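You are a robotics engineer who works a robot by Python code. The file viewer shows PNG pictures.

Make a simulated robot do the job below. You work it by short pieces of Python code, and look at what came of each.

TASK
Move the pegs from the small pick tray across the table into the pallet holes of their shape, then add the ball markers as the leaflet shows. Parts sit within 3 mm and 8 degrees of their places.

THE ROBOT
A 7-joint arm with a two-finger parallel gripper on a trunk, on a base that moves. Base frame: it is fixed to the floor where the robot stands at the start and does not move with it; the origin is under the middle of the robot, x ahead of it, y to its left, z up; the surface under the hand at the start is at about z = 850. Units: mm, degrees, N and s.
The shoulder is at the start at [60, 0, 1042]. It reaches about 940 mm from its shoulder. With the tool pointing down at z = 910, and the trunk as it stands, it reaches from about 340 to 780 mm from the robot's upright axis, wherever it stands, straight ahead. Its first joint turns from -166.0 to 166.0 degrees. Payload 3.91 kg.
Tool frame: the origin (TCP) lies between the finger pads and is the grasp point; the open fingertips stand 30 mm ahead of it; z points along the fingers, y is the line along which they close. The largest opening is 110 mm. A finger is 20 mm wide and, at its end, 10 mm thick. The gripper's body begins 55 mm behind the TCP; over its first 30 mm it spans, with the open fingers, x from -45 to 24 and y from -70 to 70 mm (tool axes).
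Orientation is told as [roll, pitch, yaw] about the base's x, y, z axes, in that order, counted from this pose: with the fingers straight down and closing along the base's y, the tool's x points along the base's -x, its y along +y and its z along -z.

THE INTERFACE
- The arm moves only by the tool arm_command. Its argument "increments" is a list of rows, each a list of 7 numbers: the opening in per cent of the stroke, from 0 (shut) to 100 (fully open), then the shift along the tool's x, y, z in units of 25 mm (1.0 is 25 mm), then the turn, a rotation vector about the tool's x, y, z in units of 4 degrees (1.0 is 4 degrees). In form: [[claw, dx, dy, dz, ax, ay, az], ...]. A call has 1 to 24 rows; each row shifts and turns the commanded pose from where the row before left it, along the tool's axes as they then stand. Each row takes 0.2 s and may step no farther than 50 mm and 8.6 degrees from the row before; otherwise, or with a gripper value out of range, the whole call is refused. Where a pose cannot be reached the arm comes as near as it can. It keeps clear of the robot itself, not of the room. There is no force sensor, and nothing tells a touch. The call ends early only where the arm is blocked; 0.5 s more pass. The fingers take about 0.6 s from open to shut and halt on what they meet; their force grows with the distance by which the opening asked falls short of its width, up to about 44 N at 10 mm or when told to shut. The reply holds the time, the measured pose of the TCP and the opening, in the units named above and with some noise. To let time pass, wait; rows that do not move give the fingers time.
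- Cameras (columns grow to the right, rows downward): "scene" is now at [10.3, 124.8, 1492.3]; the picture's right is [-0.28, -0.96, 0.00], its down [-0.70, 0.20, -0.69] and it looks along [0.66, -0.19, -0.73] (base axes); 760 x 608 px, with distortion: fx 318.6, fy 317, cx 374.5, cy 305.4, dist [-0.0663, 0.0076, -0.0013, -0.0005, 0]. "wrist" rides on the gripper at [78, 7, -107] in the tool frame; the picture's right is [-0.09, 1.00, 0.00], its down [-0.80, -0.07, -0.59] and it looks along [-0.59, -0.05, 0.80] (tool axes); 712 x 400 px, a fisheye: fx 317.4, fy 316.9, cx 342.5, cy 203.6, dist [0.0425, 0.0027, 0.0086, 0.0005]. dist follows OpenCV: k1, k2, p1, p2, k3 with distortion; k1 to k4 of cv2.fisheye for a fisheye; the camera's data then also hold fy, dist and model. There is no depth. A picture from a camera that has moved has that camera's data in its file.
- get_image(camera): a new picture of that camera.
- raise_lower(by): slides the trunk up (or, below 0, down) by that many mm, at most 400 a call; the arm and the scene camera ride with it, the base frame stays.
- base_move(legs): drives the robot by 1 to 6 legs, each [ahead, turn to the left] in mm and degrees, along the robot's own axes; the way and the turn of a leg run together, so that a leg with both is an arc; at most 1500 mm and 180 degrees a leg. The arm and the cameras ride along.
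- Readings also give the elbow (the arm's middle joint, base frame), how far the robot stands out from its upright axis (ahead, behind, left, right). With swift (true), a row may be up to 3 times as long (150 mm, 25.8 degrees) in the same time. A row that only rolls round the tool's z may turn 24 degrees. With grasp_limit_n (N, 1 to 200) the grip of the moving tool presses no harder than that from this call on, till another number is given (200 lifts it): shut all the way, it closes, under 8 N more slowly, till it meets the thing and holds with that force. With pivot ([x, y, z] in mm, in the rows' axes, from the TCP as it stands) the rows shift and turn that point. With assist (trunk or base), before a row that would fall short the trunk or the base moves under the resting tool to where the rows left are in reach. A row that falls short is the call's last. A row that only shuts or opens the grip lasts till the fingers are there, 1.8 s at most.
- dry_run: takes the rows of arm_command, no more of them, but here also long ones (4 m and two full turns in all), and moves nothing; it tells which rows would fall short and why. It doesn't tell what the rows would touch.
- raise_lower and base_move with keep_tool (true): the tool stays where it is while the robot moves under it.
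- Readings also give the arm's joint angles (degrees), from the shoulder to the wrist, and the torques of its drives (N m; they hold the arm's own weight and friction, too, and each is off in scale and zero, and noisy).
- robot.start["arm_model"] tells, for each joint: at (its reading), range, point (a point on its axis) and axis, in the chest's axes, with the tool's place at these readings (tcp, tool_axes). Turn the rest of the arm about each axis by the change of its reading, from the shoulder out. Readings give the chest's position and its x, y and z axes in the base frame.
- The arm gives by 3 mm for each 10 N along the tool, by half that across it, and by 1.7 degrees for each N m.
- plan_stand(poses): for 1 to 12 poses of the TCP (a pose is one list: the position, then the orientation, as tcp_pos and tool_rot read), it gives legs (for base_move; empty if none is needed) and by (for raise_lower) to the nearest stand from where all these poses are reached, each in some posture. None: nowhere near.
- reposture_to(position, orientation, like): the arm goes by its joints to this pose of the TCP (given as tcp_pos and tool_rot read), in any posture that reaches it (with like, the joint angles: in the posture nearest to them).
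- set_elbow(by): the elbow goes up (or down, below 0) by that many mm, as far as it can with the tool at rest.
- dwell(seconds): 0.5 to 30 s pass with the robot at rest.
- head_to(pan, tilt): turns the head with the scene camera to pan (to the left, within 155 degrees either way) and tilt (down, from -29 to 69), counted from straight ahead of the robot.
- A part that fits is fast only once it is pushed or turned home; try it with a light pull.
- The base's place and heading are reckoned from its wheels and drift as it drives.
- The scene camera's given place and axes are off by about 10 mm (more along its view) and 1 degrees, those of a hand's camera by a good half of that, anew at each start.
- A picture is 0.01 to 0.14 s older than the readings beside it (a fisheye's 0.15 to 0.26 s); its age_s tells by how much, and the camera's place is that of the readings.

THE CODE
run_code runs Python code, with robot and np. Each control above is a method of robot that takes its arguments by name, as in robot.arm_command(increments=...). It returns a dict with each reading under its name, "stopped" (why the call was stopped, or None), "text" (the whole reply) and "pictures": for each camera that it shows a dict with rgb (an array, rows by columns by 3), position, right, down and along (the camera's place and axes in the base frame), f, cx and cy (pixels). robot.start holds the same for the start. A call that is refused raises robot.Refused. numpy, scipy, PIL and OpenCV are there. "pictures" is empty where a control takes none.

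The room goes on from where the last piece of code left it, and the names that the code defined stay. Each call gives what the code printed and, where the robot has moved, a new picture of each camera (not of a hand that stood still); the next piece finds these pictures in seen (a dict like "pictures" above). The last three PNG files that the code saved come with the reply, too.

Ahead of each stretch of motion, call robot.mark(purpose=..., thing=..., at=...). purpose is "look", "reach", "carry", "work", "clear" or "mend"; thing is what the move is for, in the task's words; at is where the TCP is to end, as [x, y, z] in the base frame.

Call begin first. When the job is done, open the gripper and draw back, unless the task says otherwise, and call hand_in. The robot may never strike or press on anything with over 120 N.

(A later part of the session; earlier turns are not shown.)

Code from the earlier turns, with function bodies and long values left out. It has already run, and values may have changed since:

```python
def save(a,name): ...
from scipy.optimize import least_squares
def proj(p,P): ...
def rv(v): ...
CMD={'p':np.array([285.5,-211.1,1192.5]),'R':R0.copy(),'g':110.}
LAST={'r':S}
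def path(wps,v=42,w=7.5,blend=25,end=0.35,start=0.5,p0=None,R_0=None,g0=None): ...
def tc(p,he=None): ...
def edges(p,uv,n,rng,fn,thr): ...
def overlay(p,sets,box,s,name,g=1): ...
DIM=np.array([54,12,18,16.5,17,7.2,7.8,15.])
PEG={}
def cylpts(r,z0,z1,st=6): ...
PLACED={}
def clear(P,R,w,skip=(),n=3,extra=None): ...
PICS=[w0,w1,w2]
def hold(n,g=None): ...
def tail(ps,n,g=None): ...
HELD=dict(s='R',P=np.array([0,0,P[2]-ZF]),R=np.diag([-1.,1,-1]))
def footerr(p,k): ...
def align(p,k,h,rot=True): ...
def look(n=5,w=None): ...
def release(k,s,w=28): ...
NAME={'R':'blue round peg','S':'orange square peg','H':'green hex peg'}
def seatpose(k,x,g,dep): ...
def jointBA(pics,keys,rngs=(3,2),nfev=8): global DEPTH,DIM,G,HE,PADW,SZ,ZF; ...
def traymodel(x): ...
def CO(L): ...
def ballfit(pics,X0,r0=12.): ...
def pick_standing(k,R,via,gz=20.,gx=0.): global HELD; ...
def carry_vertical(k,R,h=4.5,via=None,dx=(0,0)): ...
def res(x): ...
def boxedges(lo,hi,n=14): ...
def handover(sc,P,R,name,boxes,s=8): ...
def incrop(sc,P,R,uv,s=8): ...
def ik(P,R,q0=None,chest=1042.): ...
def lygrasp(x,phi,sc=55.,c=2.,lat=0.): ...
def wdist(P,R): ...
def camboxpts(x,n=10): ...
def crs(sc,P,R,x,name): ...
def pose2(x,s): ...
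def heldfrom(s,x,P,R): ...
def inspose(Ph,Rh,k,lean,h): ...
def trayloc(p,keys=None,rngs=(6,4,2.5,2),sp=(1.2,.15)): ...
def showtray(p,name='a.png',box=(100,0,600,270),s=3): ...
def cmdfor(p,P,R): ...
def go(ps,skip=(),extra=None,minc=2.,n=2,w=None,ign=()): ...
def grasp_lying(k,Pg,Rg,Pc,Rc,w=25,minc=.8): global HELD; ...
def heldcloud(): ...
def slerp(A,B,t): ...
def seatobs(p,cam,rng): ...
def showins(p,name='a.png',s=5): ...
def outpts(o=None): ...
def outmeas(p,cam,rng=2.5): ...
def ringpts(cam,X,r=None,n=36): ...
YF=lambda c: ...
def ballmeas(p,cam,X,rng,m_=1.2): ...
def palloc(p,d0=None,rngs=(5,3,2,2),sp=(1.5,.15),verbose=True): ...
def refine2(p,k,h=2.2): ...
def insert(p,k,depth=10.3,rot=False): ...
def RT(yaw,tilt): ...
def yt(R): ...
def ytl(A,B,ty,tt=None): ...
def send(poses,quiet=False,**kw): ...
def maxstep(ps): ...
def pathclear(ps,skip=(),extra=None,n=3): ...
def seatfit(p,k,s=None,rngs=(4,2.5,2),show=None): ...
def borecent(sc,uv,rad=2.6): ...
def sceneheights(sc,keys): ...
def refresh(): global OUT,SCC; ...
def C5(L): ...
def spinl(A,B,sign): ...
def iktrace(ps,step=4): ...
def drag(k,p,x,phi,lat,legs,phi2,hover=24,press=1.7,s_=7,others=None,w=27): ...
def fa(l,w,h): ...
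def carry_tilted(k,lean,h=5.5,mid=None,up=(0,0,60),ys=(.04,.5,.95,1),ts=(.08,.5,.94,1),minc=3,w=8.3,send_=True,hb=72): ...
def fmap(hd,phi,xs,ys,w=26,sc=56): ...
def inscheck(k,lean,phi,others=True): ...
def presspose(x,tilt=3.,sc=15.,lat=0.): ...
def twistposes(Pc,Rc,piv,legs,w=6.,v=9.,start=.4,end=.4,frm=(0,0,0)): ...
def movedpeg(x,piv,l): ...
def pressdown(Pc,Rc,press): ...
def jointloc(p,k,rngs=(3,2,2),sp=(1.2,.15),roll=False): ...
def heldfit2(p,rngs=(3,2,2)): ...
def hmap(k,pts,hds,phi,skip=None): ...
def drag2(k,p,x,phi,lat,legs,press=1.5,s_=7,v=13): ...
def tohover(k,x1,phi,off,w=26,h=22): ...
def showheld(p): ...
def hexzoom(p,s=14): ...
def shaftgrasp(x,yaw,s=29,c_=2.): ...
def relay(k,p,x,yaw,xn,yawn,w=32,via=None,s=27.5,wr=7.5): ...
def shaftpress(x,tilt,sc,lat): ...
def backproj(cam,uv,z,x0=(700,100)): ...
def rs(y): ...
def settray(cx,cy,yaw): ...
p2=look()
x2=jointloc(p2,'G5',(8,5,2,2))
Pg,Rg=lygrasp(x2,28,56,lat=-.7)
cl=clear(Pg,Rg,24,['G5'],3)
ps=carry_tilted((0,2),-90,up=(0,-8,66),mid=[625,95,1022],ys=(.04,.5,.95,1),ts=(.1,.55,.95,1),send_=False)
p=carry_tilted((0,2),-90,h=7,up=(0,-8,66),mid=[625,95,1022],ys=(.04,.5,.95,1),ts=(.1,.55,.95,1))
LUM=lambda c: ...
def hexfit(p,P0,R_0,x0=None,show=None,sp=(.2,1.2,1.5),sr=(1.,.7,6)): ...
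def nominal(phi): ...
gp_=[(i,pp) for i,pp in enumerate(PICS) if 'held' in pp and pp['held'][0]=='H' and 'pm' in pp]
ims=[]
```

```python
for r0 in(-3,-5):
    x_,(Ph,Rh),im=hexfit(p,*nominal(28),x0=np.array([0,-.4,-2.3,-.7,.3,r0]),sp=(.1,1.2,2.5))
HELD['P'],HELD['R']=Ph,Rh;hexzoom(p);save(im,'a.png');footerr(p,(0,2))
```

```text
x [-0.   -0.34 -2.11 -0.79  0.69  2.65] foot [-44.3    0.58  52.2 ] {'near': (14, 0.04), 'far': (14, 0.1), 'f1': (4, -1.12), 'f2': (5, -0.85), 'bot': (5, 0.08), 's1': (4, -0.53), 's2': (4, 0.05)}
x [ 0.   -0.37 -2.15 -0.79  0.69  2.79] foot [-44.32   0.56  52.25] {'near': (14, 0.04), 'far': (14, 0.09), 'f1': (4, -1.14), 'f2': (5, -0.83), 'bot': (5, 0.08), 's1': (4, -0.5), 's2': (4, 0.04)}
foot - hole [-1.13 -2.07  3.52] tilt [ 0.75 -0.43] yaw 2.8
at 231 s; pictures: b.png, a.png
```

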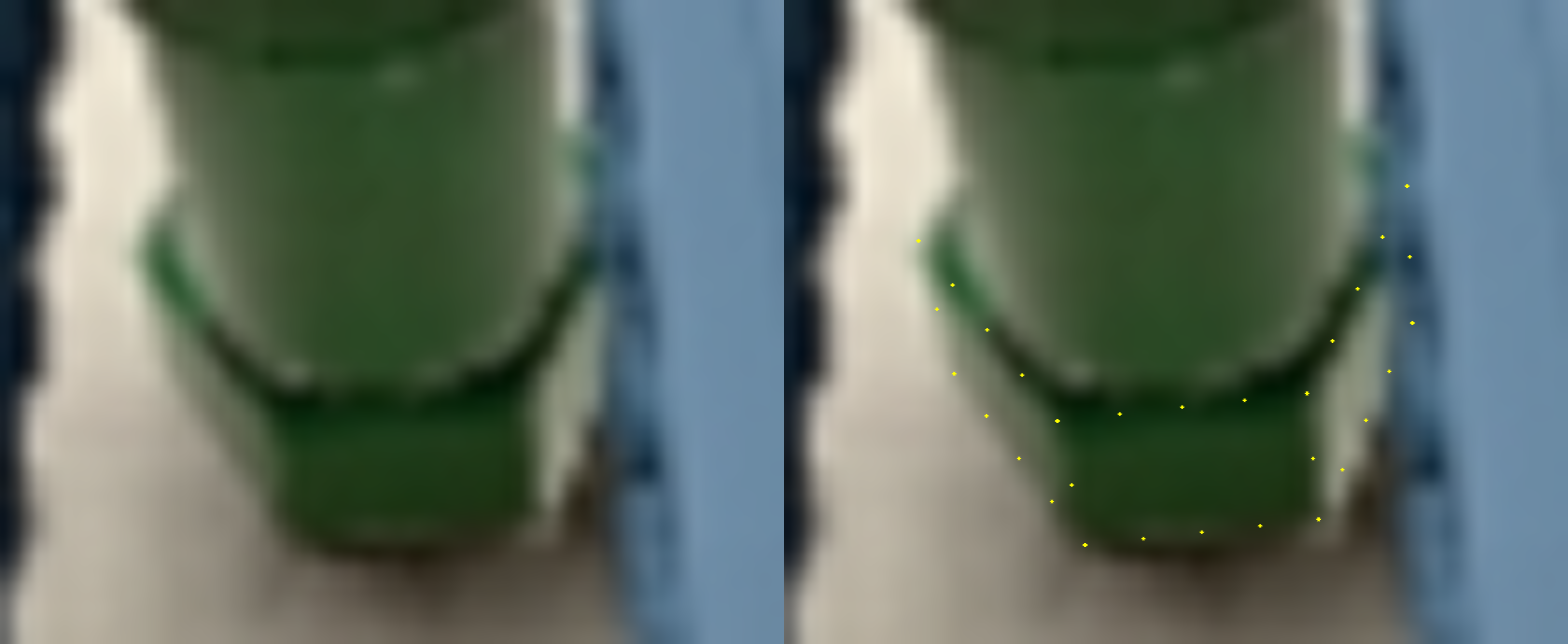

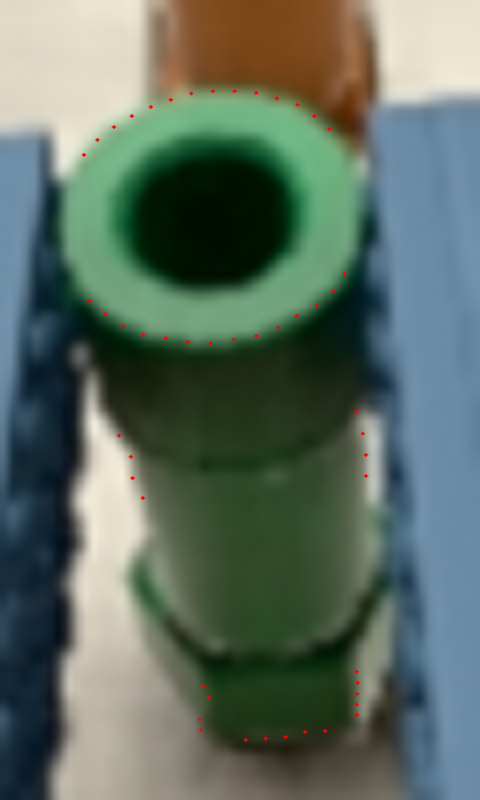

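```python
def refine3(p,k,h=2.4):
    P1,R1=align(p,k,h,True);send(tail([(P1,R1,0)],2));q=look();palloc(q,p['d'],rngs=(4,2,2));e,r=footerr(q,k);showins(q);hexzoom(q);return q,e
p,e=refine3(p,(0,2),2.6)
```

```text
foot - hole [-1.13 -2.07  3.52] tilt [ 0.75 -0.43] yaw 2.8
t 231.8 cmd [528.82  54.73 938.34] [-92.02  61.34] meas [529.7, 54.0, 937.9] [-0.7, 61.4, -92.4] w 16.9 q [-8.0, 42.8, -29.8, 110.1, 75.1, 88.0, 26.3] chest [-0.4, 0.5, 1041.8]
off [ 0.71 -1.42 -1.3 ] [-0.04 -0.1   0.29]
palloc [ 0.63 -0.07 -0.99 -0.08 -0.    0.11] n 24 39 balls 0 [((0, 0), 54, [0.0, 0.1]), ((1, 1), 54, [-0.0, -0.1]), ((2, 2), 49, [0.1, -0.1]), ((3, 0), 61, [0.1, -0.1]), ((1, 2), 32, [0.0, 0.1]), ((0, 1), 56, [0.4, 0.4]), ((3, 1), 58, [0.2, -0.4]), ((2, 0), 59, [0.1, -0.5]), ((2, 1), 54, [0.1, -0.0]), ((1, 0), 55, [-0.0, -0.2])] sd [0.22 0.24 0.3 ] true-cmd [ 1.34 -1.49 -2.29]
foot - hole [0.66 0.72 2.6 ] tilt [-0.08 -0.34] yaw 0.4
at 232 s; pictures: scene, wrist, a.png, b.png
```

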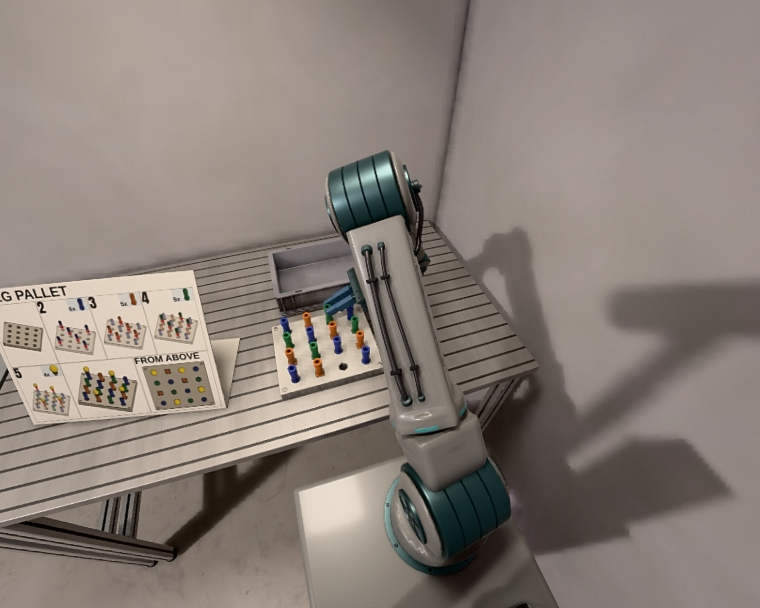

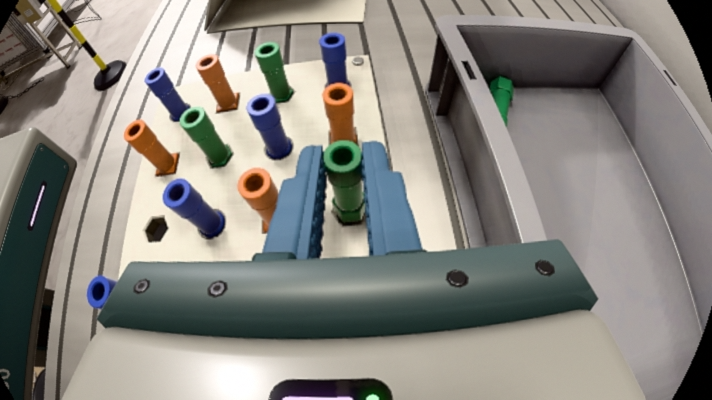

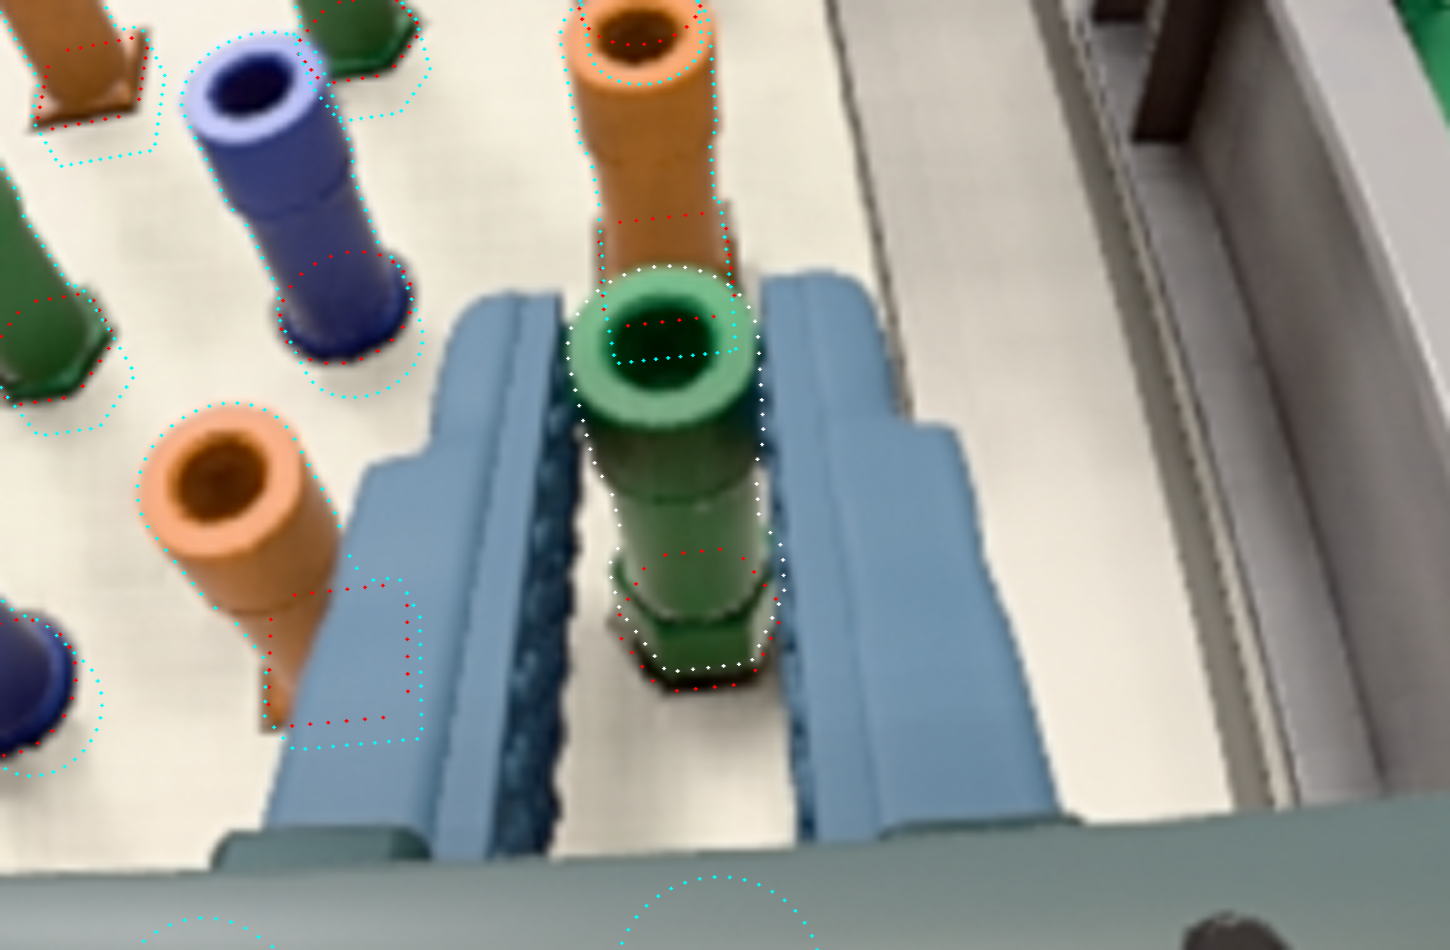

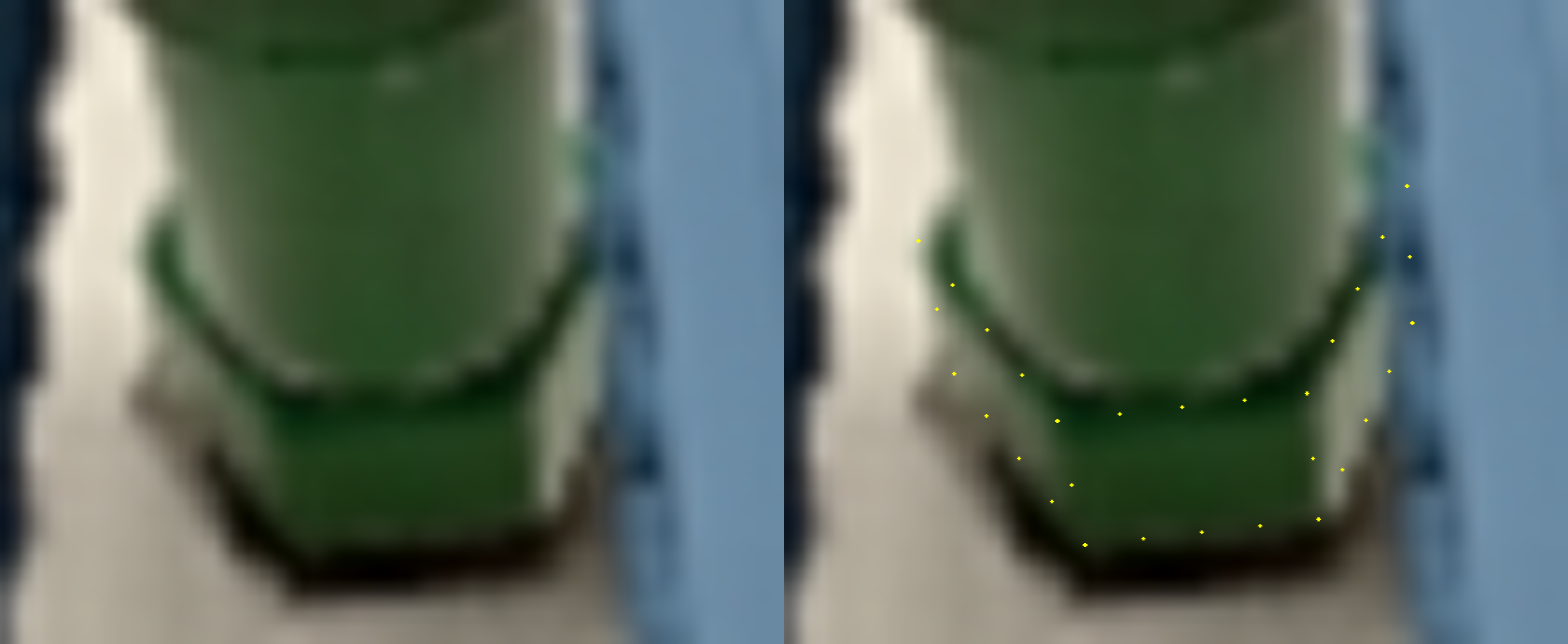

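```python
q,e=insert(p,(0,2),10.0);print(PEG)
x=PEG['G1'][1];hd=np.degrees(x[2])
for s_ in(24,27.5,31):
    P,R=shaftgrasp(x,hd+180,s_,3);print(s_,clear(P,R,24,['G1'],3))
```

```text
foot - hole [0.66 0.72 2.6 ] tilt [-0.08 -0.34] yaw 0.4
foot - hole [0.66 0.72 2.6 ] tilt [-0.08 -0.34] yaw 0.4
t 233.1 cmd [528.16  54.01 925.73] [-92.02  61.34] meas [529.8, 54.5, 924.7] [-1.0, 61.5, -92.5] w 16.9 q [-7.4, 44.4, -29.1, 109.8, 75.5, 87.8, 25.2] chest [-0.5, 0.5, 1041.8]
off [ 1.22 -1.96 -2.04] [-0.11  0.07  0.4 ]
palloc [ 0.64  0.31  0.78  0.05 -0.    0.07] n 15 40 balls 0 [((0, 0), 54, [0.0, 0.0]), ((1, 1), 55, [0.1, 0.0]), ((2, 2), 50, [0.0, 0.0]), ((3, 0), 59, [0.2, -0.1]), ((1, 2), 42, [0.1, 0.1]), ((0, 1), 60, [0.3, 0.2]), ((3, 1), 60, [0.3, -0.3]), ((2, 0), 61, [0.5, -0.8]), ((2, 1), 56, [0.3, 0.0]), ((1, 0), 56, [0.1, -0.3])] sd [0.23 0.24 0.29] true-cmd [ 1.86 -1.65 -1.27]
foot - hole [ 0.31 -0.1  -8.96] tilt [-0.02 -0.18] yaw 0.46
[0.09, -19.93, -3.15, -5.05, 0.68, 0.69, -0.11]
{'G1': ['H', array([668.67, 178.94,  -2.04])]}
24 [(3.0, 'floor', 'tip'), (5.2, 'wall', 'fing'), (68.5, 'pallet', 'fing')]
27.5 [(3.0, 'floor', 'tip'), (8.2, 'wall', 'fing'), (67.0, 'pallet', 'fing')]
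31 [(3.0, 'floor', 'tip'), (8.9, 'wall', 'fing'), (65.5, 'pallet', 'fing')]
at 233 s; pictures: scene, wrist, a.png
```

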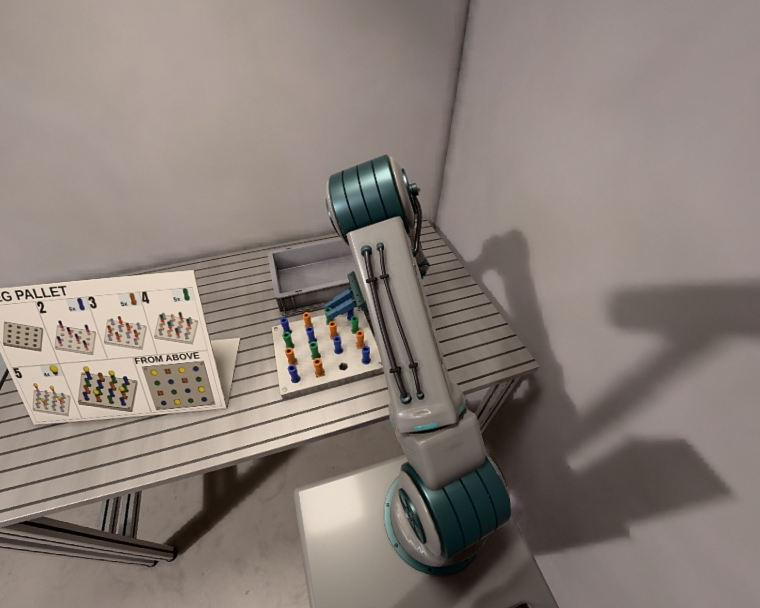

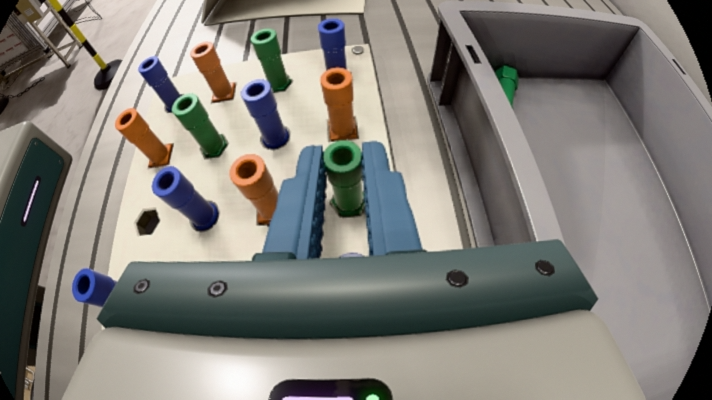

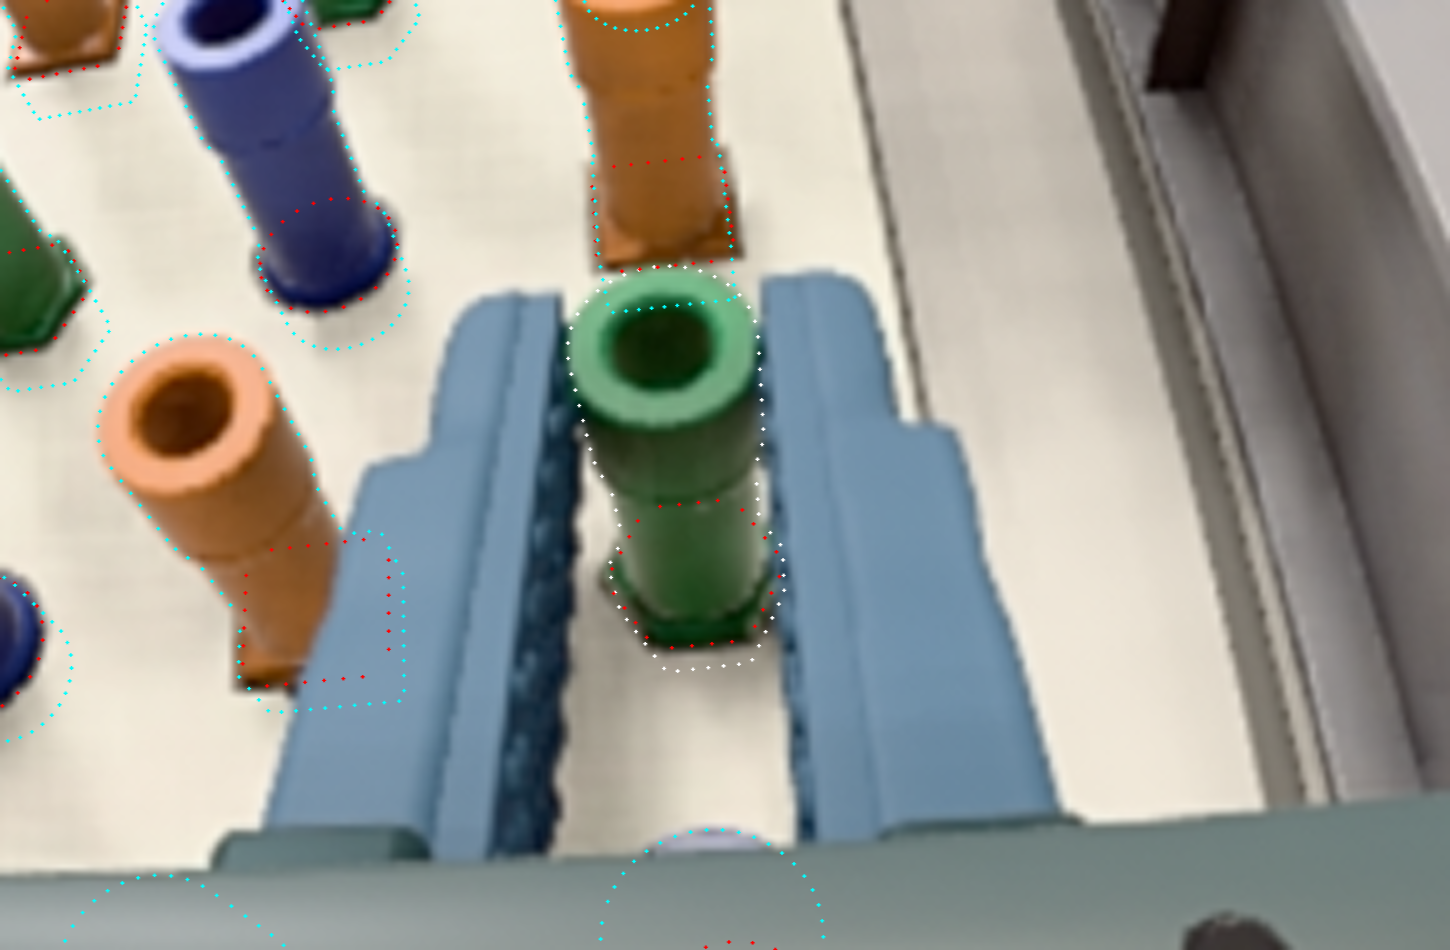

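```python
PLACED[(0,2)]='H'
for phi in(22,24,26,28):
    P,R=lygrasp(x,phi,54);print(phi,clear(P,R,22,['G1'],2),inscheck((3,2),-90,phi,False)[0])
del PLACED[(0,2)]
hmap('G1',[(700,170),(720,170),(740,165),(755,160),(740,130),(750,100),(765,100),(770,60),(760,0),(760,-30)],range(120,260,15),30)
```

```text
22 [(-6.3, 'wall', 'fing'), (1.9, 'floor', 'tip')] (5.5, '(3, 3)', 'fing')
24 [(-6.5, 'wall', 'fing'), (1.9, 'floor', 'tip')] (6.1, '(3, 3)', 'fing')
26 [(-6.4, 'wall', 'fing'), (1.9, 'floor', 'tip')] (7.2, '(3, 3)', 'fing')
28 [(-6.5, 'wall', 'fing'), (1.9, 'floor', 'tip')] (8.3, '(3, 3)', 'fing')
phi 30          120   135   150   165   180   195   210   225   240   255
 700  170     -73.8 -49.7 -15.0  -6.3  -7.0  -6.5  -6.4  -2.6   4.0   4.0
 720  170     -73.3 -49.7 -15.0  -6.3  -6.9   1.6   3.4   4.0   4.0  16.6
 740  165     -65.9 -44.7 -10.0  -7.0  -7.0   4.0   4.0   4.1  12.2  20.5
 755  160     -56.0 -39.7  -7.0  -7.0  -2.8   4.0  11.4  11.4  16.8  10.5
 740  130     -35.9  -9.7  -7.0   1.0   4.0   4.0   4.0   4.0  12.2  18.5
 750  100      -5.9  -1.7   4.0   4.0  12.6   8.3   6.6  10.1  13.9  11.4
 765  100      -5.9  -1.2   4.0   4.0  22.5  17.5  13.2  11.4  14.5   5.0
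 770   60       4.1   8.3  11.5  16.3  22.5  20.1  11.8  11.4  11.8   4.0
 760    0      12.5  11.4  11.7  12.5  17.0   5.4   4.0  -2.1  -5.7  -6.8
 760  -30      23.0  11.4  10.7  11.5   4.0   3.4  -6.9  -7.0  -7.0  -6.9
at 233 s; pictures: none, as the robot has not moved
```

```python
yaw=hd+180;Pg,Rg=shaftgrasp(x,yaw,29,3);H=Pg+[0,0,22]-[1,-.8,-2];c=CMD['p'];Rc=CMD['R']
ps=path([(c+[0,0,44],ytl(Rc,Rg,.0,.04),28,28),(np.array([585,100,1005.]),ytl(Rc,Rg,.45,.6),26),(H+[-2,-6,66],ytl(Rc,Rg,.95,1),24),(H+[0,-1,26],Rg,24,28),(H,Rg,24,20)],blend=22,end=.3,w=8.4,g0=28);print(len(ps),maxstep(ps));assert maxstep(ps)[1]<8.55
iktrace(ps,5)
release((0,2),'H',28)
robot.mark(purpose='reach',thing='last green hex peg',at=Pg.tolist())
go(ps,skip=[(0,2)]);p=look();p['d']=np.zeros(6);x=jointloc(p,'G1',(7,4,2));showtray(p,box=(0,0,712,300),s=2.5)
```

```text
25 (np.float64(24.580706489435343), np.float64(8.248650710723265))
[  7.  38. -10. 110.  67.  77.  30.] 0.0
[ 4. 37. -4. 93. 41. 80. 35.] 0.0
[-6. 40. -2. 76. 14. 86. 26.] 0.0
[-10.  42.   1.  72.   3.  79.  -4.] 0.0
[-12.  41.   3.  74.  -2.  65. -38.] 0.0
[-13.  46.   2.  77.  -2.  57. -48.] 0.0
25 [(8.7, 'wall', 'fing', 24), (12.0, '(1, 2)', 'tip', 0), (12.3, 'G1', 'tip', 24), (22.2, '(0, 3)', 'fing', 0), (24.5, '(1, 3)', 'fing', 0)]
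t 239.6 cmd [654.56 153.87 915.18] [63.12  0.  ] meas [654.9, 154.5, 913.4] [0.1, -0.1, 63.1] w 24.1 q [-24.1, 47.1, -16.1, 76.9, 13.9, 57.9, -57.5] chest [-0.2, 0.9, 1041.0]
off [ 1.46  0.91 -1.79] [ 0.12 -0.08 -0.05]
joint [ 0.    0.   -0.26  0.04 -0.02 -0.  ] bias 0.18 [668.69 181.34] -117.25161161155705 [] sd [1.2  1.2  0.54] true-cmd [ 1.46  0.91 -2.05]
at 240 s; pictures: scene, wrist, a.png
```

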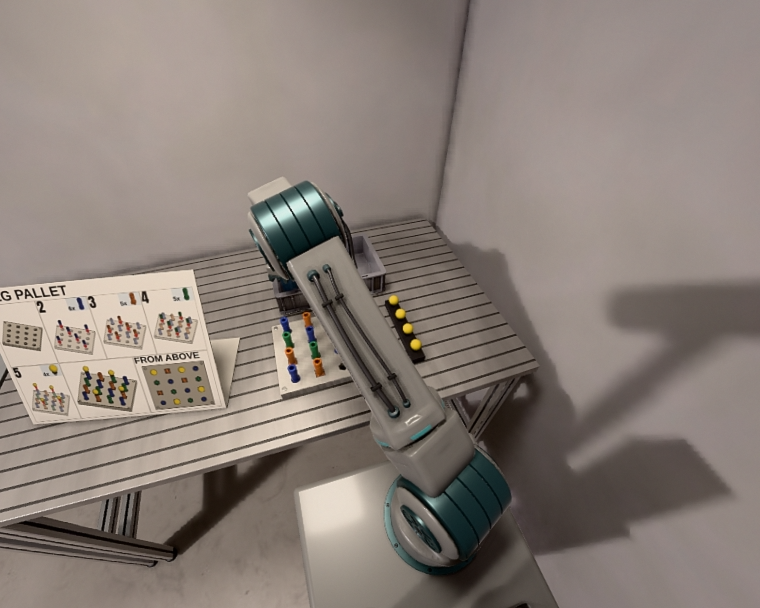

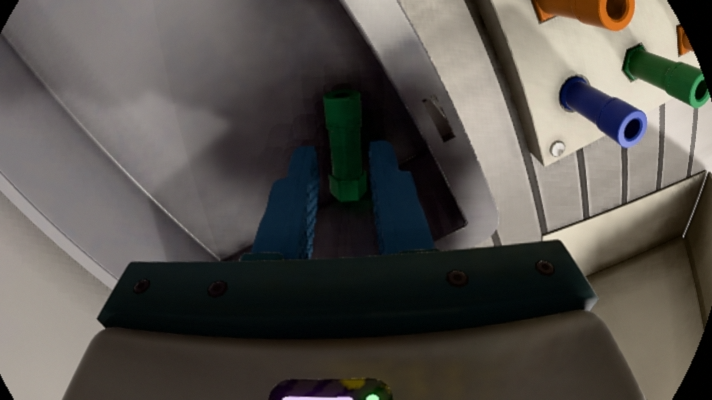

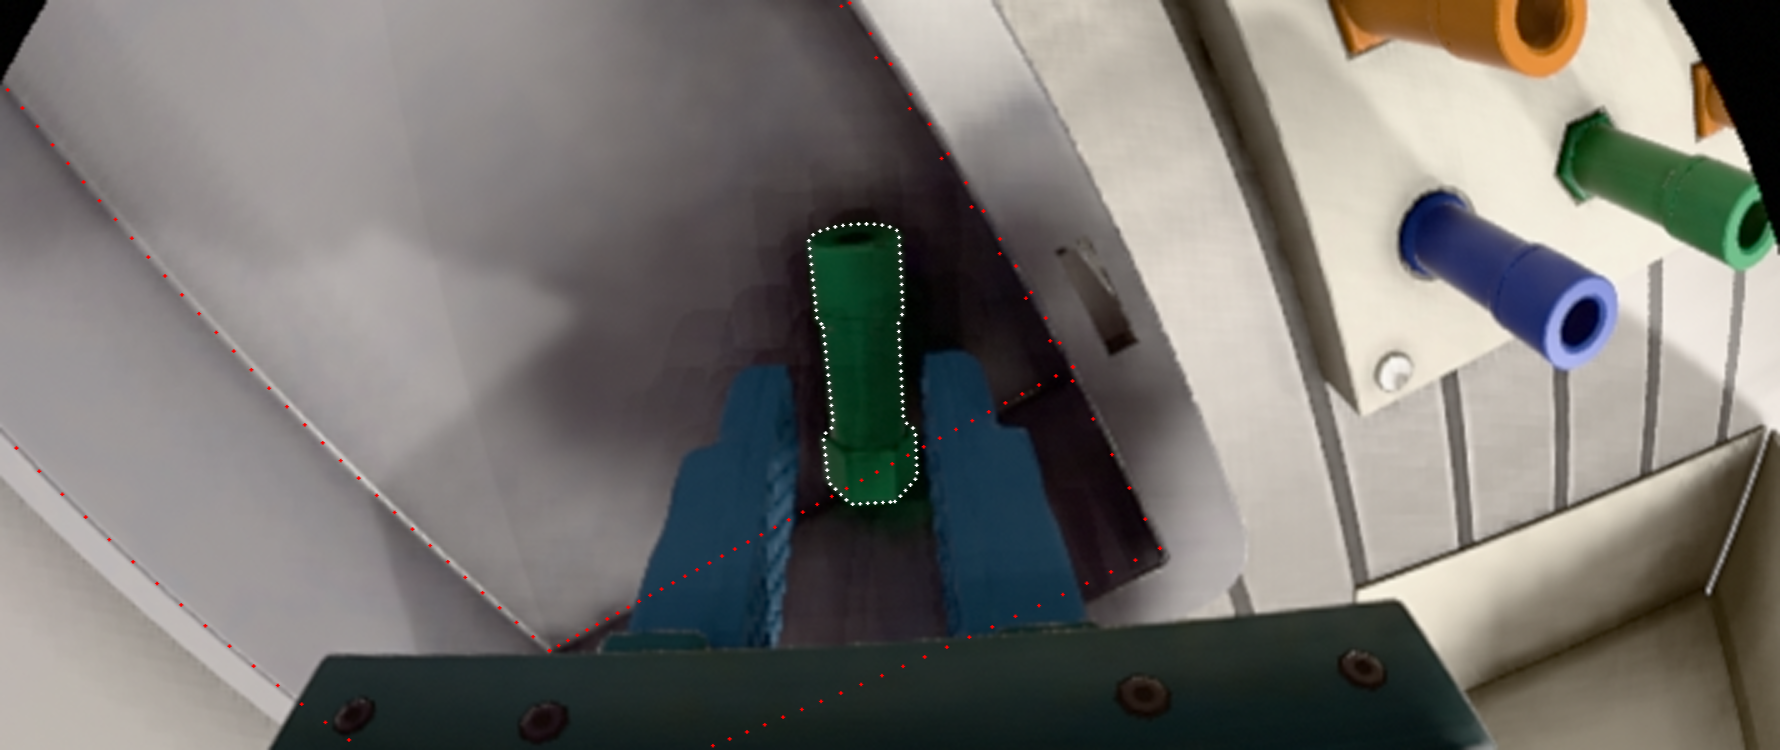

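```python
k='G1';xn=np.array([770,78,np.radians(180.)]);print(clear(*lygrasp(xn,33,56),26,[k],3))
s_=28.5;Pg,Rg=shaftgrasp(x,np.degrees(x[2])+180,s_,3.);Pc,Rc=cmdfor(p,Pg,Rg);c=CMD['p'];off=Pg-Pc;print(clear(Pg,Rg,24,[],3))
ps=path([(Pc+[0,0,(c[2]-Pc[2])*.6],Rc,24),(Pc,Rc,24)],v=9,blend=6);r=send(tail(tail(ps,1),1,0),grasp_limit_n=35);assert 12<r['gripper_width']<17
Pn,Rn=shaftgrasp(xn,0.,s_,3.);del PEG[k]
robot.mark(purpose='carry',thing='lay the green hex peg clear of the wall so that its top can be gripped with a lean',at=Pn.tolist())
cloud=cylpts(10.1,0,DIM[0],8)[:,[2,1,0]]+[-s_,0,24.3]
ps=path([(Pc+[3,-9,10],Rc,0,12),(Pn-off+[0,0,10],ytl(Rc,Rn,.99),0),(Pn-off+[0,0,.6],Rn,0,7)],v=28,w=7.5,blend=8,end=.4)
print(pathclear([(a,b,15.2) for a,b,_ in ps[1:]],extra=cloud))
go(ps,extra=cloud,w=15.2,minc=-3.,n=1,ign=('floor',));send(hold(1,26),quiet=True);PEG[k]=['H',xn.copy()]
Pg,Rg=lygrasp(xn,33,56);robot.mark(purpose='reach',thing=NAME['H'],at=Pg.tolist())
c=CMD['p'];Rc=CMD['R'];ps=path([(c+[-4,0,8],slerp(Rc,Rg,.12),27),(Pg+[0,0,16]-off,Rg,26)],v=16,w=7.5,blend=8)
go(ps,skip=[k]);p2=look();p2['d']=np.zeros(6);x2=jointloc(p2,k,(8,5,2,2));showtray(p2)
```

```text
[(1.8, 'floor', 'tip'), (21.7, 'wall', 'cam'), (23.8, '(0, 2)', 'cam')]
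[(3.0, 'floor', 'tip'), (3.2, 'G1', 'tip'), (6.5, 'wall', 'fing')]
t 241.7 cmd [654.18 155.09 893.24] [62.8   0.19] meas [655.5, 154.8, 892.2] [0.1, 0.0, 63.1] w 14.7 q [-24.8, 49.0, -17.0, 77.5, 15.6, 55.8, -58.5] chest [-0.1, 0.9, 1041.2]
[(1.3, 'floor', 'held', 11), (10.4, 'wall', 'held', 0), (73.1, 'pallet', 'held', 0)]
13 [(2.7, 'wall', 'held', 0), (69.0, 'pallet', 'held', 0), (71.6, '(0, 1)', 'rail', 0), (115.1, '(0, 2)', 'cam', 5)]
t 244.7 cmd [740.04  77.09 893.84] [-0. -0.] meas [741.2, 77.2, 891.0] [0.2, 0.0, 0.3] w 14.7 q [-18.0, 62.5, -27.8, 52.9, 26.4, 69.7, -5.7] chest [-0.0, 0.9, 1041.2]
6 [(11.6, 'floor', 'tip', 0), (27.5, 'wall', 'rail', 5), (39.7, '(0, 2)', 'cam', 5), (49.7, '(0, 1)', 'cam', 5)]
t 247.0 cmd [704.33  77.09 908.68] [ -0. -33.] meas [704.8, 77.2, 905.4] [0.1, -33.0, 0.3] w 26.5 q [-22.7, 41.6, -20.2, 97.2, 36.9, 12.4, -23.1] chest [0.3, 0.1, 1040.9]
off [ 1.24  0.19 -2.89] [ 0.12 -0.07  0.17]
joint [0.   0.   0.4  0.01 0.02 0.  ] bias -0.06 [772.07  77.25] 179.7912344226293 [] sd [1.2  1.2  0.45] true-cmd [ 1.24  0.19 -2.49]
at 247 s; pictures: scene, wrist, a.png
```

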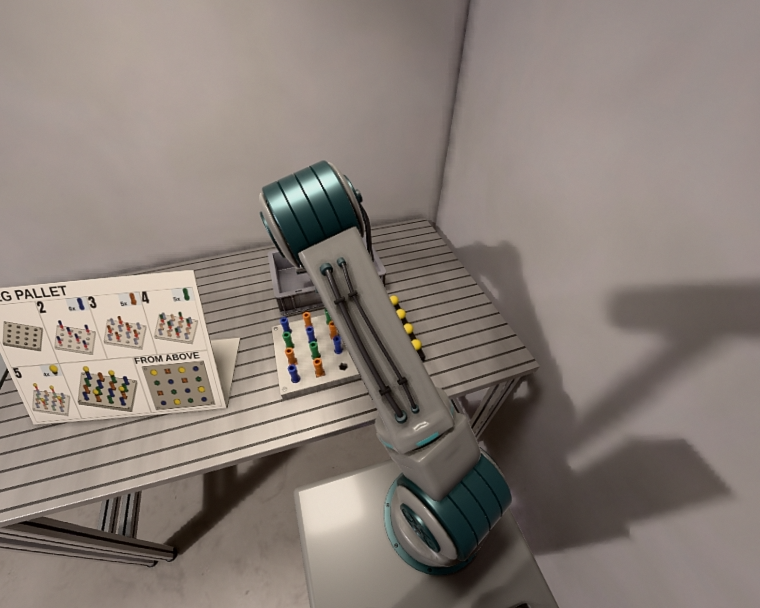

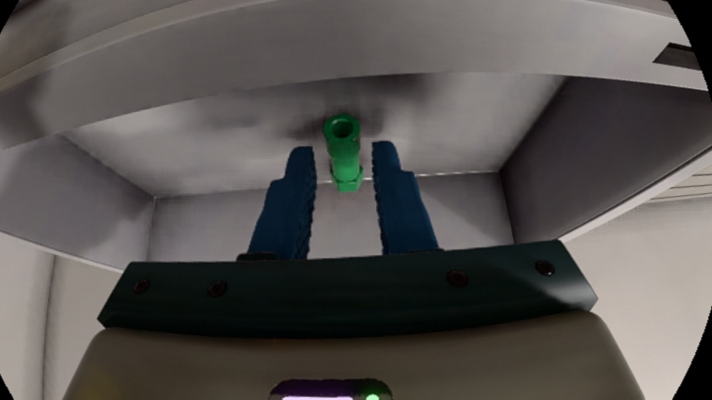

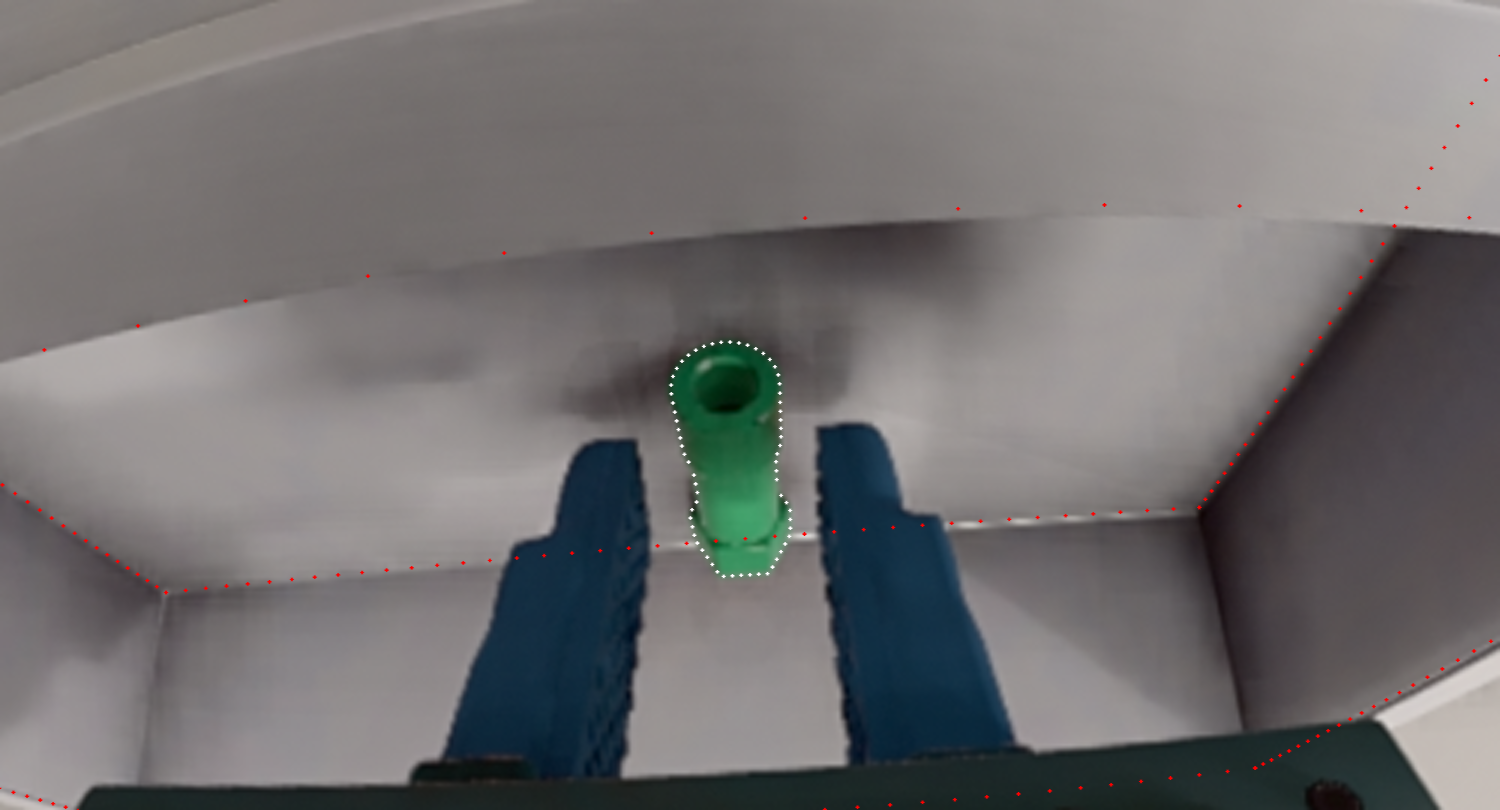

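```python
Pg,Rg=lygrasp(x2,33,55.5,2.3)
p=grasp_lying('G1',Pg,Rg,*cmdfor(p2,Pg,Rg),w=26);assert 15.5<LAST['r']['gripper_width']<18
kw=dict(h=7,up=(0,0,68),mid=[590,60,1022],ys=(.04,.5,.95,1),ts=(.1,.55,.95,1))
ps=carry_tilted((3,2),-90,send_=False,**kw);iktrace(ps,4)
p=carry_tilted((3,2),-90,**kw);x_,(Ph,Rh),im=hexfit(p,HELD['P0'],HELD['R0'],sp=(.1,1.2,2));hexzoom(p)
```

```text
3 [(2.1, 'floor', 'tip'), (19.5, 'wall', 'cam'), (25.5, '(0, 2)', 'cam'), (38.8, '(0, 1)', 'cam')]
t 248.4 cmd [707.12  77.29 893.42] [ -0.38 -32.94] meas [708.3, 77.4, 891.3] [0.0, -33.1, -0.2] w 17.0 q [-21.7, 43.3, -19.0, 96.7, 37.3, 10.9, -23.1] chest [0.2, 0.1, 1040.9]
off [ 1.89 -1.92 -2.82] [ 0.13 -0.13  0.09]
held [-40.37  -0.    54.8 ]
(np.float64(31.69975598170215), np.float64(8.227453398943231))
20 [(8.0, 'pallet', 'held', 19), (14.6, 'floor', 'held', 0), (18.4, 'wall', 'held', 7), (21.7, '(2, 2)', 'tip', 19), (22.2, '(3, 3)', 'fing', 19), (29.1, '(1, 2)', 'held', 13)]
[-21.  42. -17.  95.  21.  15.  -7.] 0.0
[-14.  36. -10.  85.   6.  49.  21.] 0.0
[-5. 34. -3. 82. 12. 73. 39.] 0.0
[  6.  23.  -1. 107.  34.  72.  41.] 0.0
[ 18.  19.  -1. 132.  56.  70.  29.] 0.0
[ 20.  26.  -0. 134.  59.  66.  21.] 0.0
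(np.float64(31.69975598170215), np.float64(8.227453398943231))
20 [(8.0, 'pallet', 'held', 19), (14.6, 'floor', 'held', 0), (18.4, 'wall', 'held', 7), (21.7, '(2, 2)', 'tip', 19), (22.2, '(3, 3)', 'fing', 19)]
t 253.2 cmd [390.8   50.2  941.11] [-89.22  57.1 ] meas [392.8, 50.6, 938.4] [-0.1, 57.5, -89.2] w 16.8 q [-14.3, 32.6, -39.4, 133.9, 68.3, 83.1, 11.7] chest [0.4, 0.0, 1041.3]
off [ 2.64 -0.12 -3.31] [ 0.24  0.05 -0.  ]
palloc [ 0.52 -0.13 -0.25 -0.24  0.1   0.09] n 6 48 balls 0 [((0, 0), 59, [0.3, 0.0]), ((1, 1), 51, [-0.0, -0.4]), ((2, 2), 29, [-0.1, -0.3]), ((3, 0), 58, [0.3, -0.2]), ((1, 2), 49, [-0.2, -0.6]), ((0, 1), 58, [0.3, -0.4]), ((3, 1), 57, [0.1, -0.2]), ((2, 0), 55, [0.1, -0.1]), ((2, 1), 49, [0.1, -0.7]), ((1, 0), 56, [0.3, -0.2]), ((0, 2), 53, [0.0, -0.5])] sd [0.24 0.26 0.31] true-cmd [ 3.17 -0.25 -3.57]
held dx [-0.   -0.47 -0.27  0.45  0.   -0.   -0.02 -0.06] foot [-40.55   0.01  55.03] n 14 15 of 63 res 0.11
foot - hole [ 0.67 -0.97  4.16] tilt [-0.46  0.14] yaw 0.08
elbow [288.6, 30.4, 1344.9]
x [ 0.05  0.92  1.87 -0.57 -0.04  2.02] foot [-39.03  -0.09  53.42] {'near': (14, -0.0), 'far': (14, 0.04), 'f1': (4, 0.02), 'f2': (5, -0.06), 'bot': (5, 0.02), 's1': (5, -0.86), 's2': (4, -0.08)}
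at 253 s; pictures: scene, wrist, a.png, b.png
```

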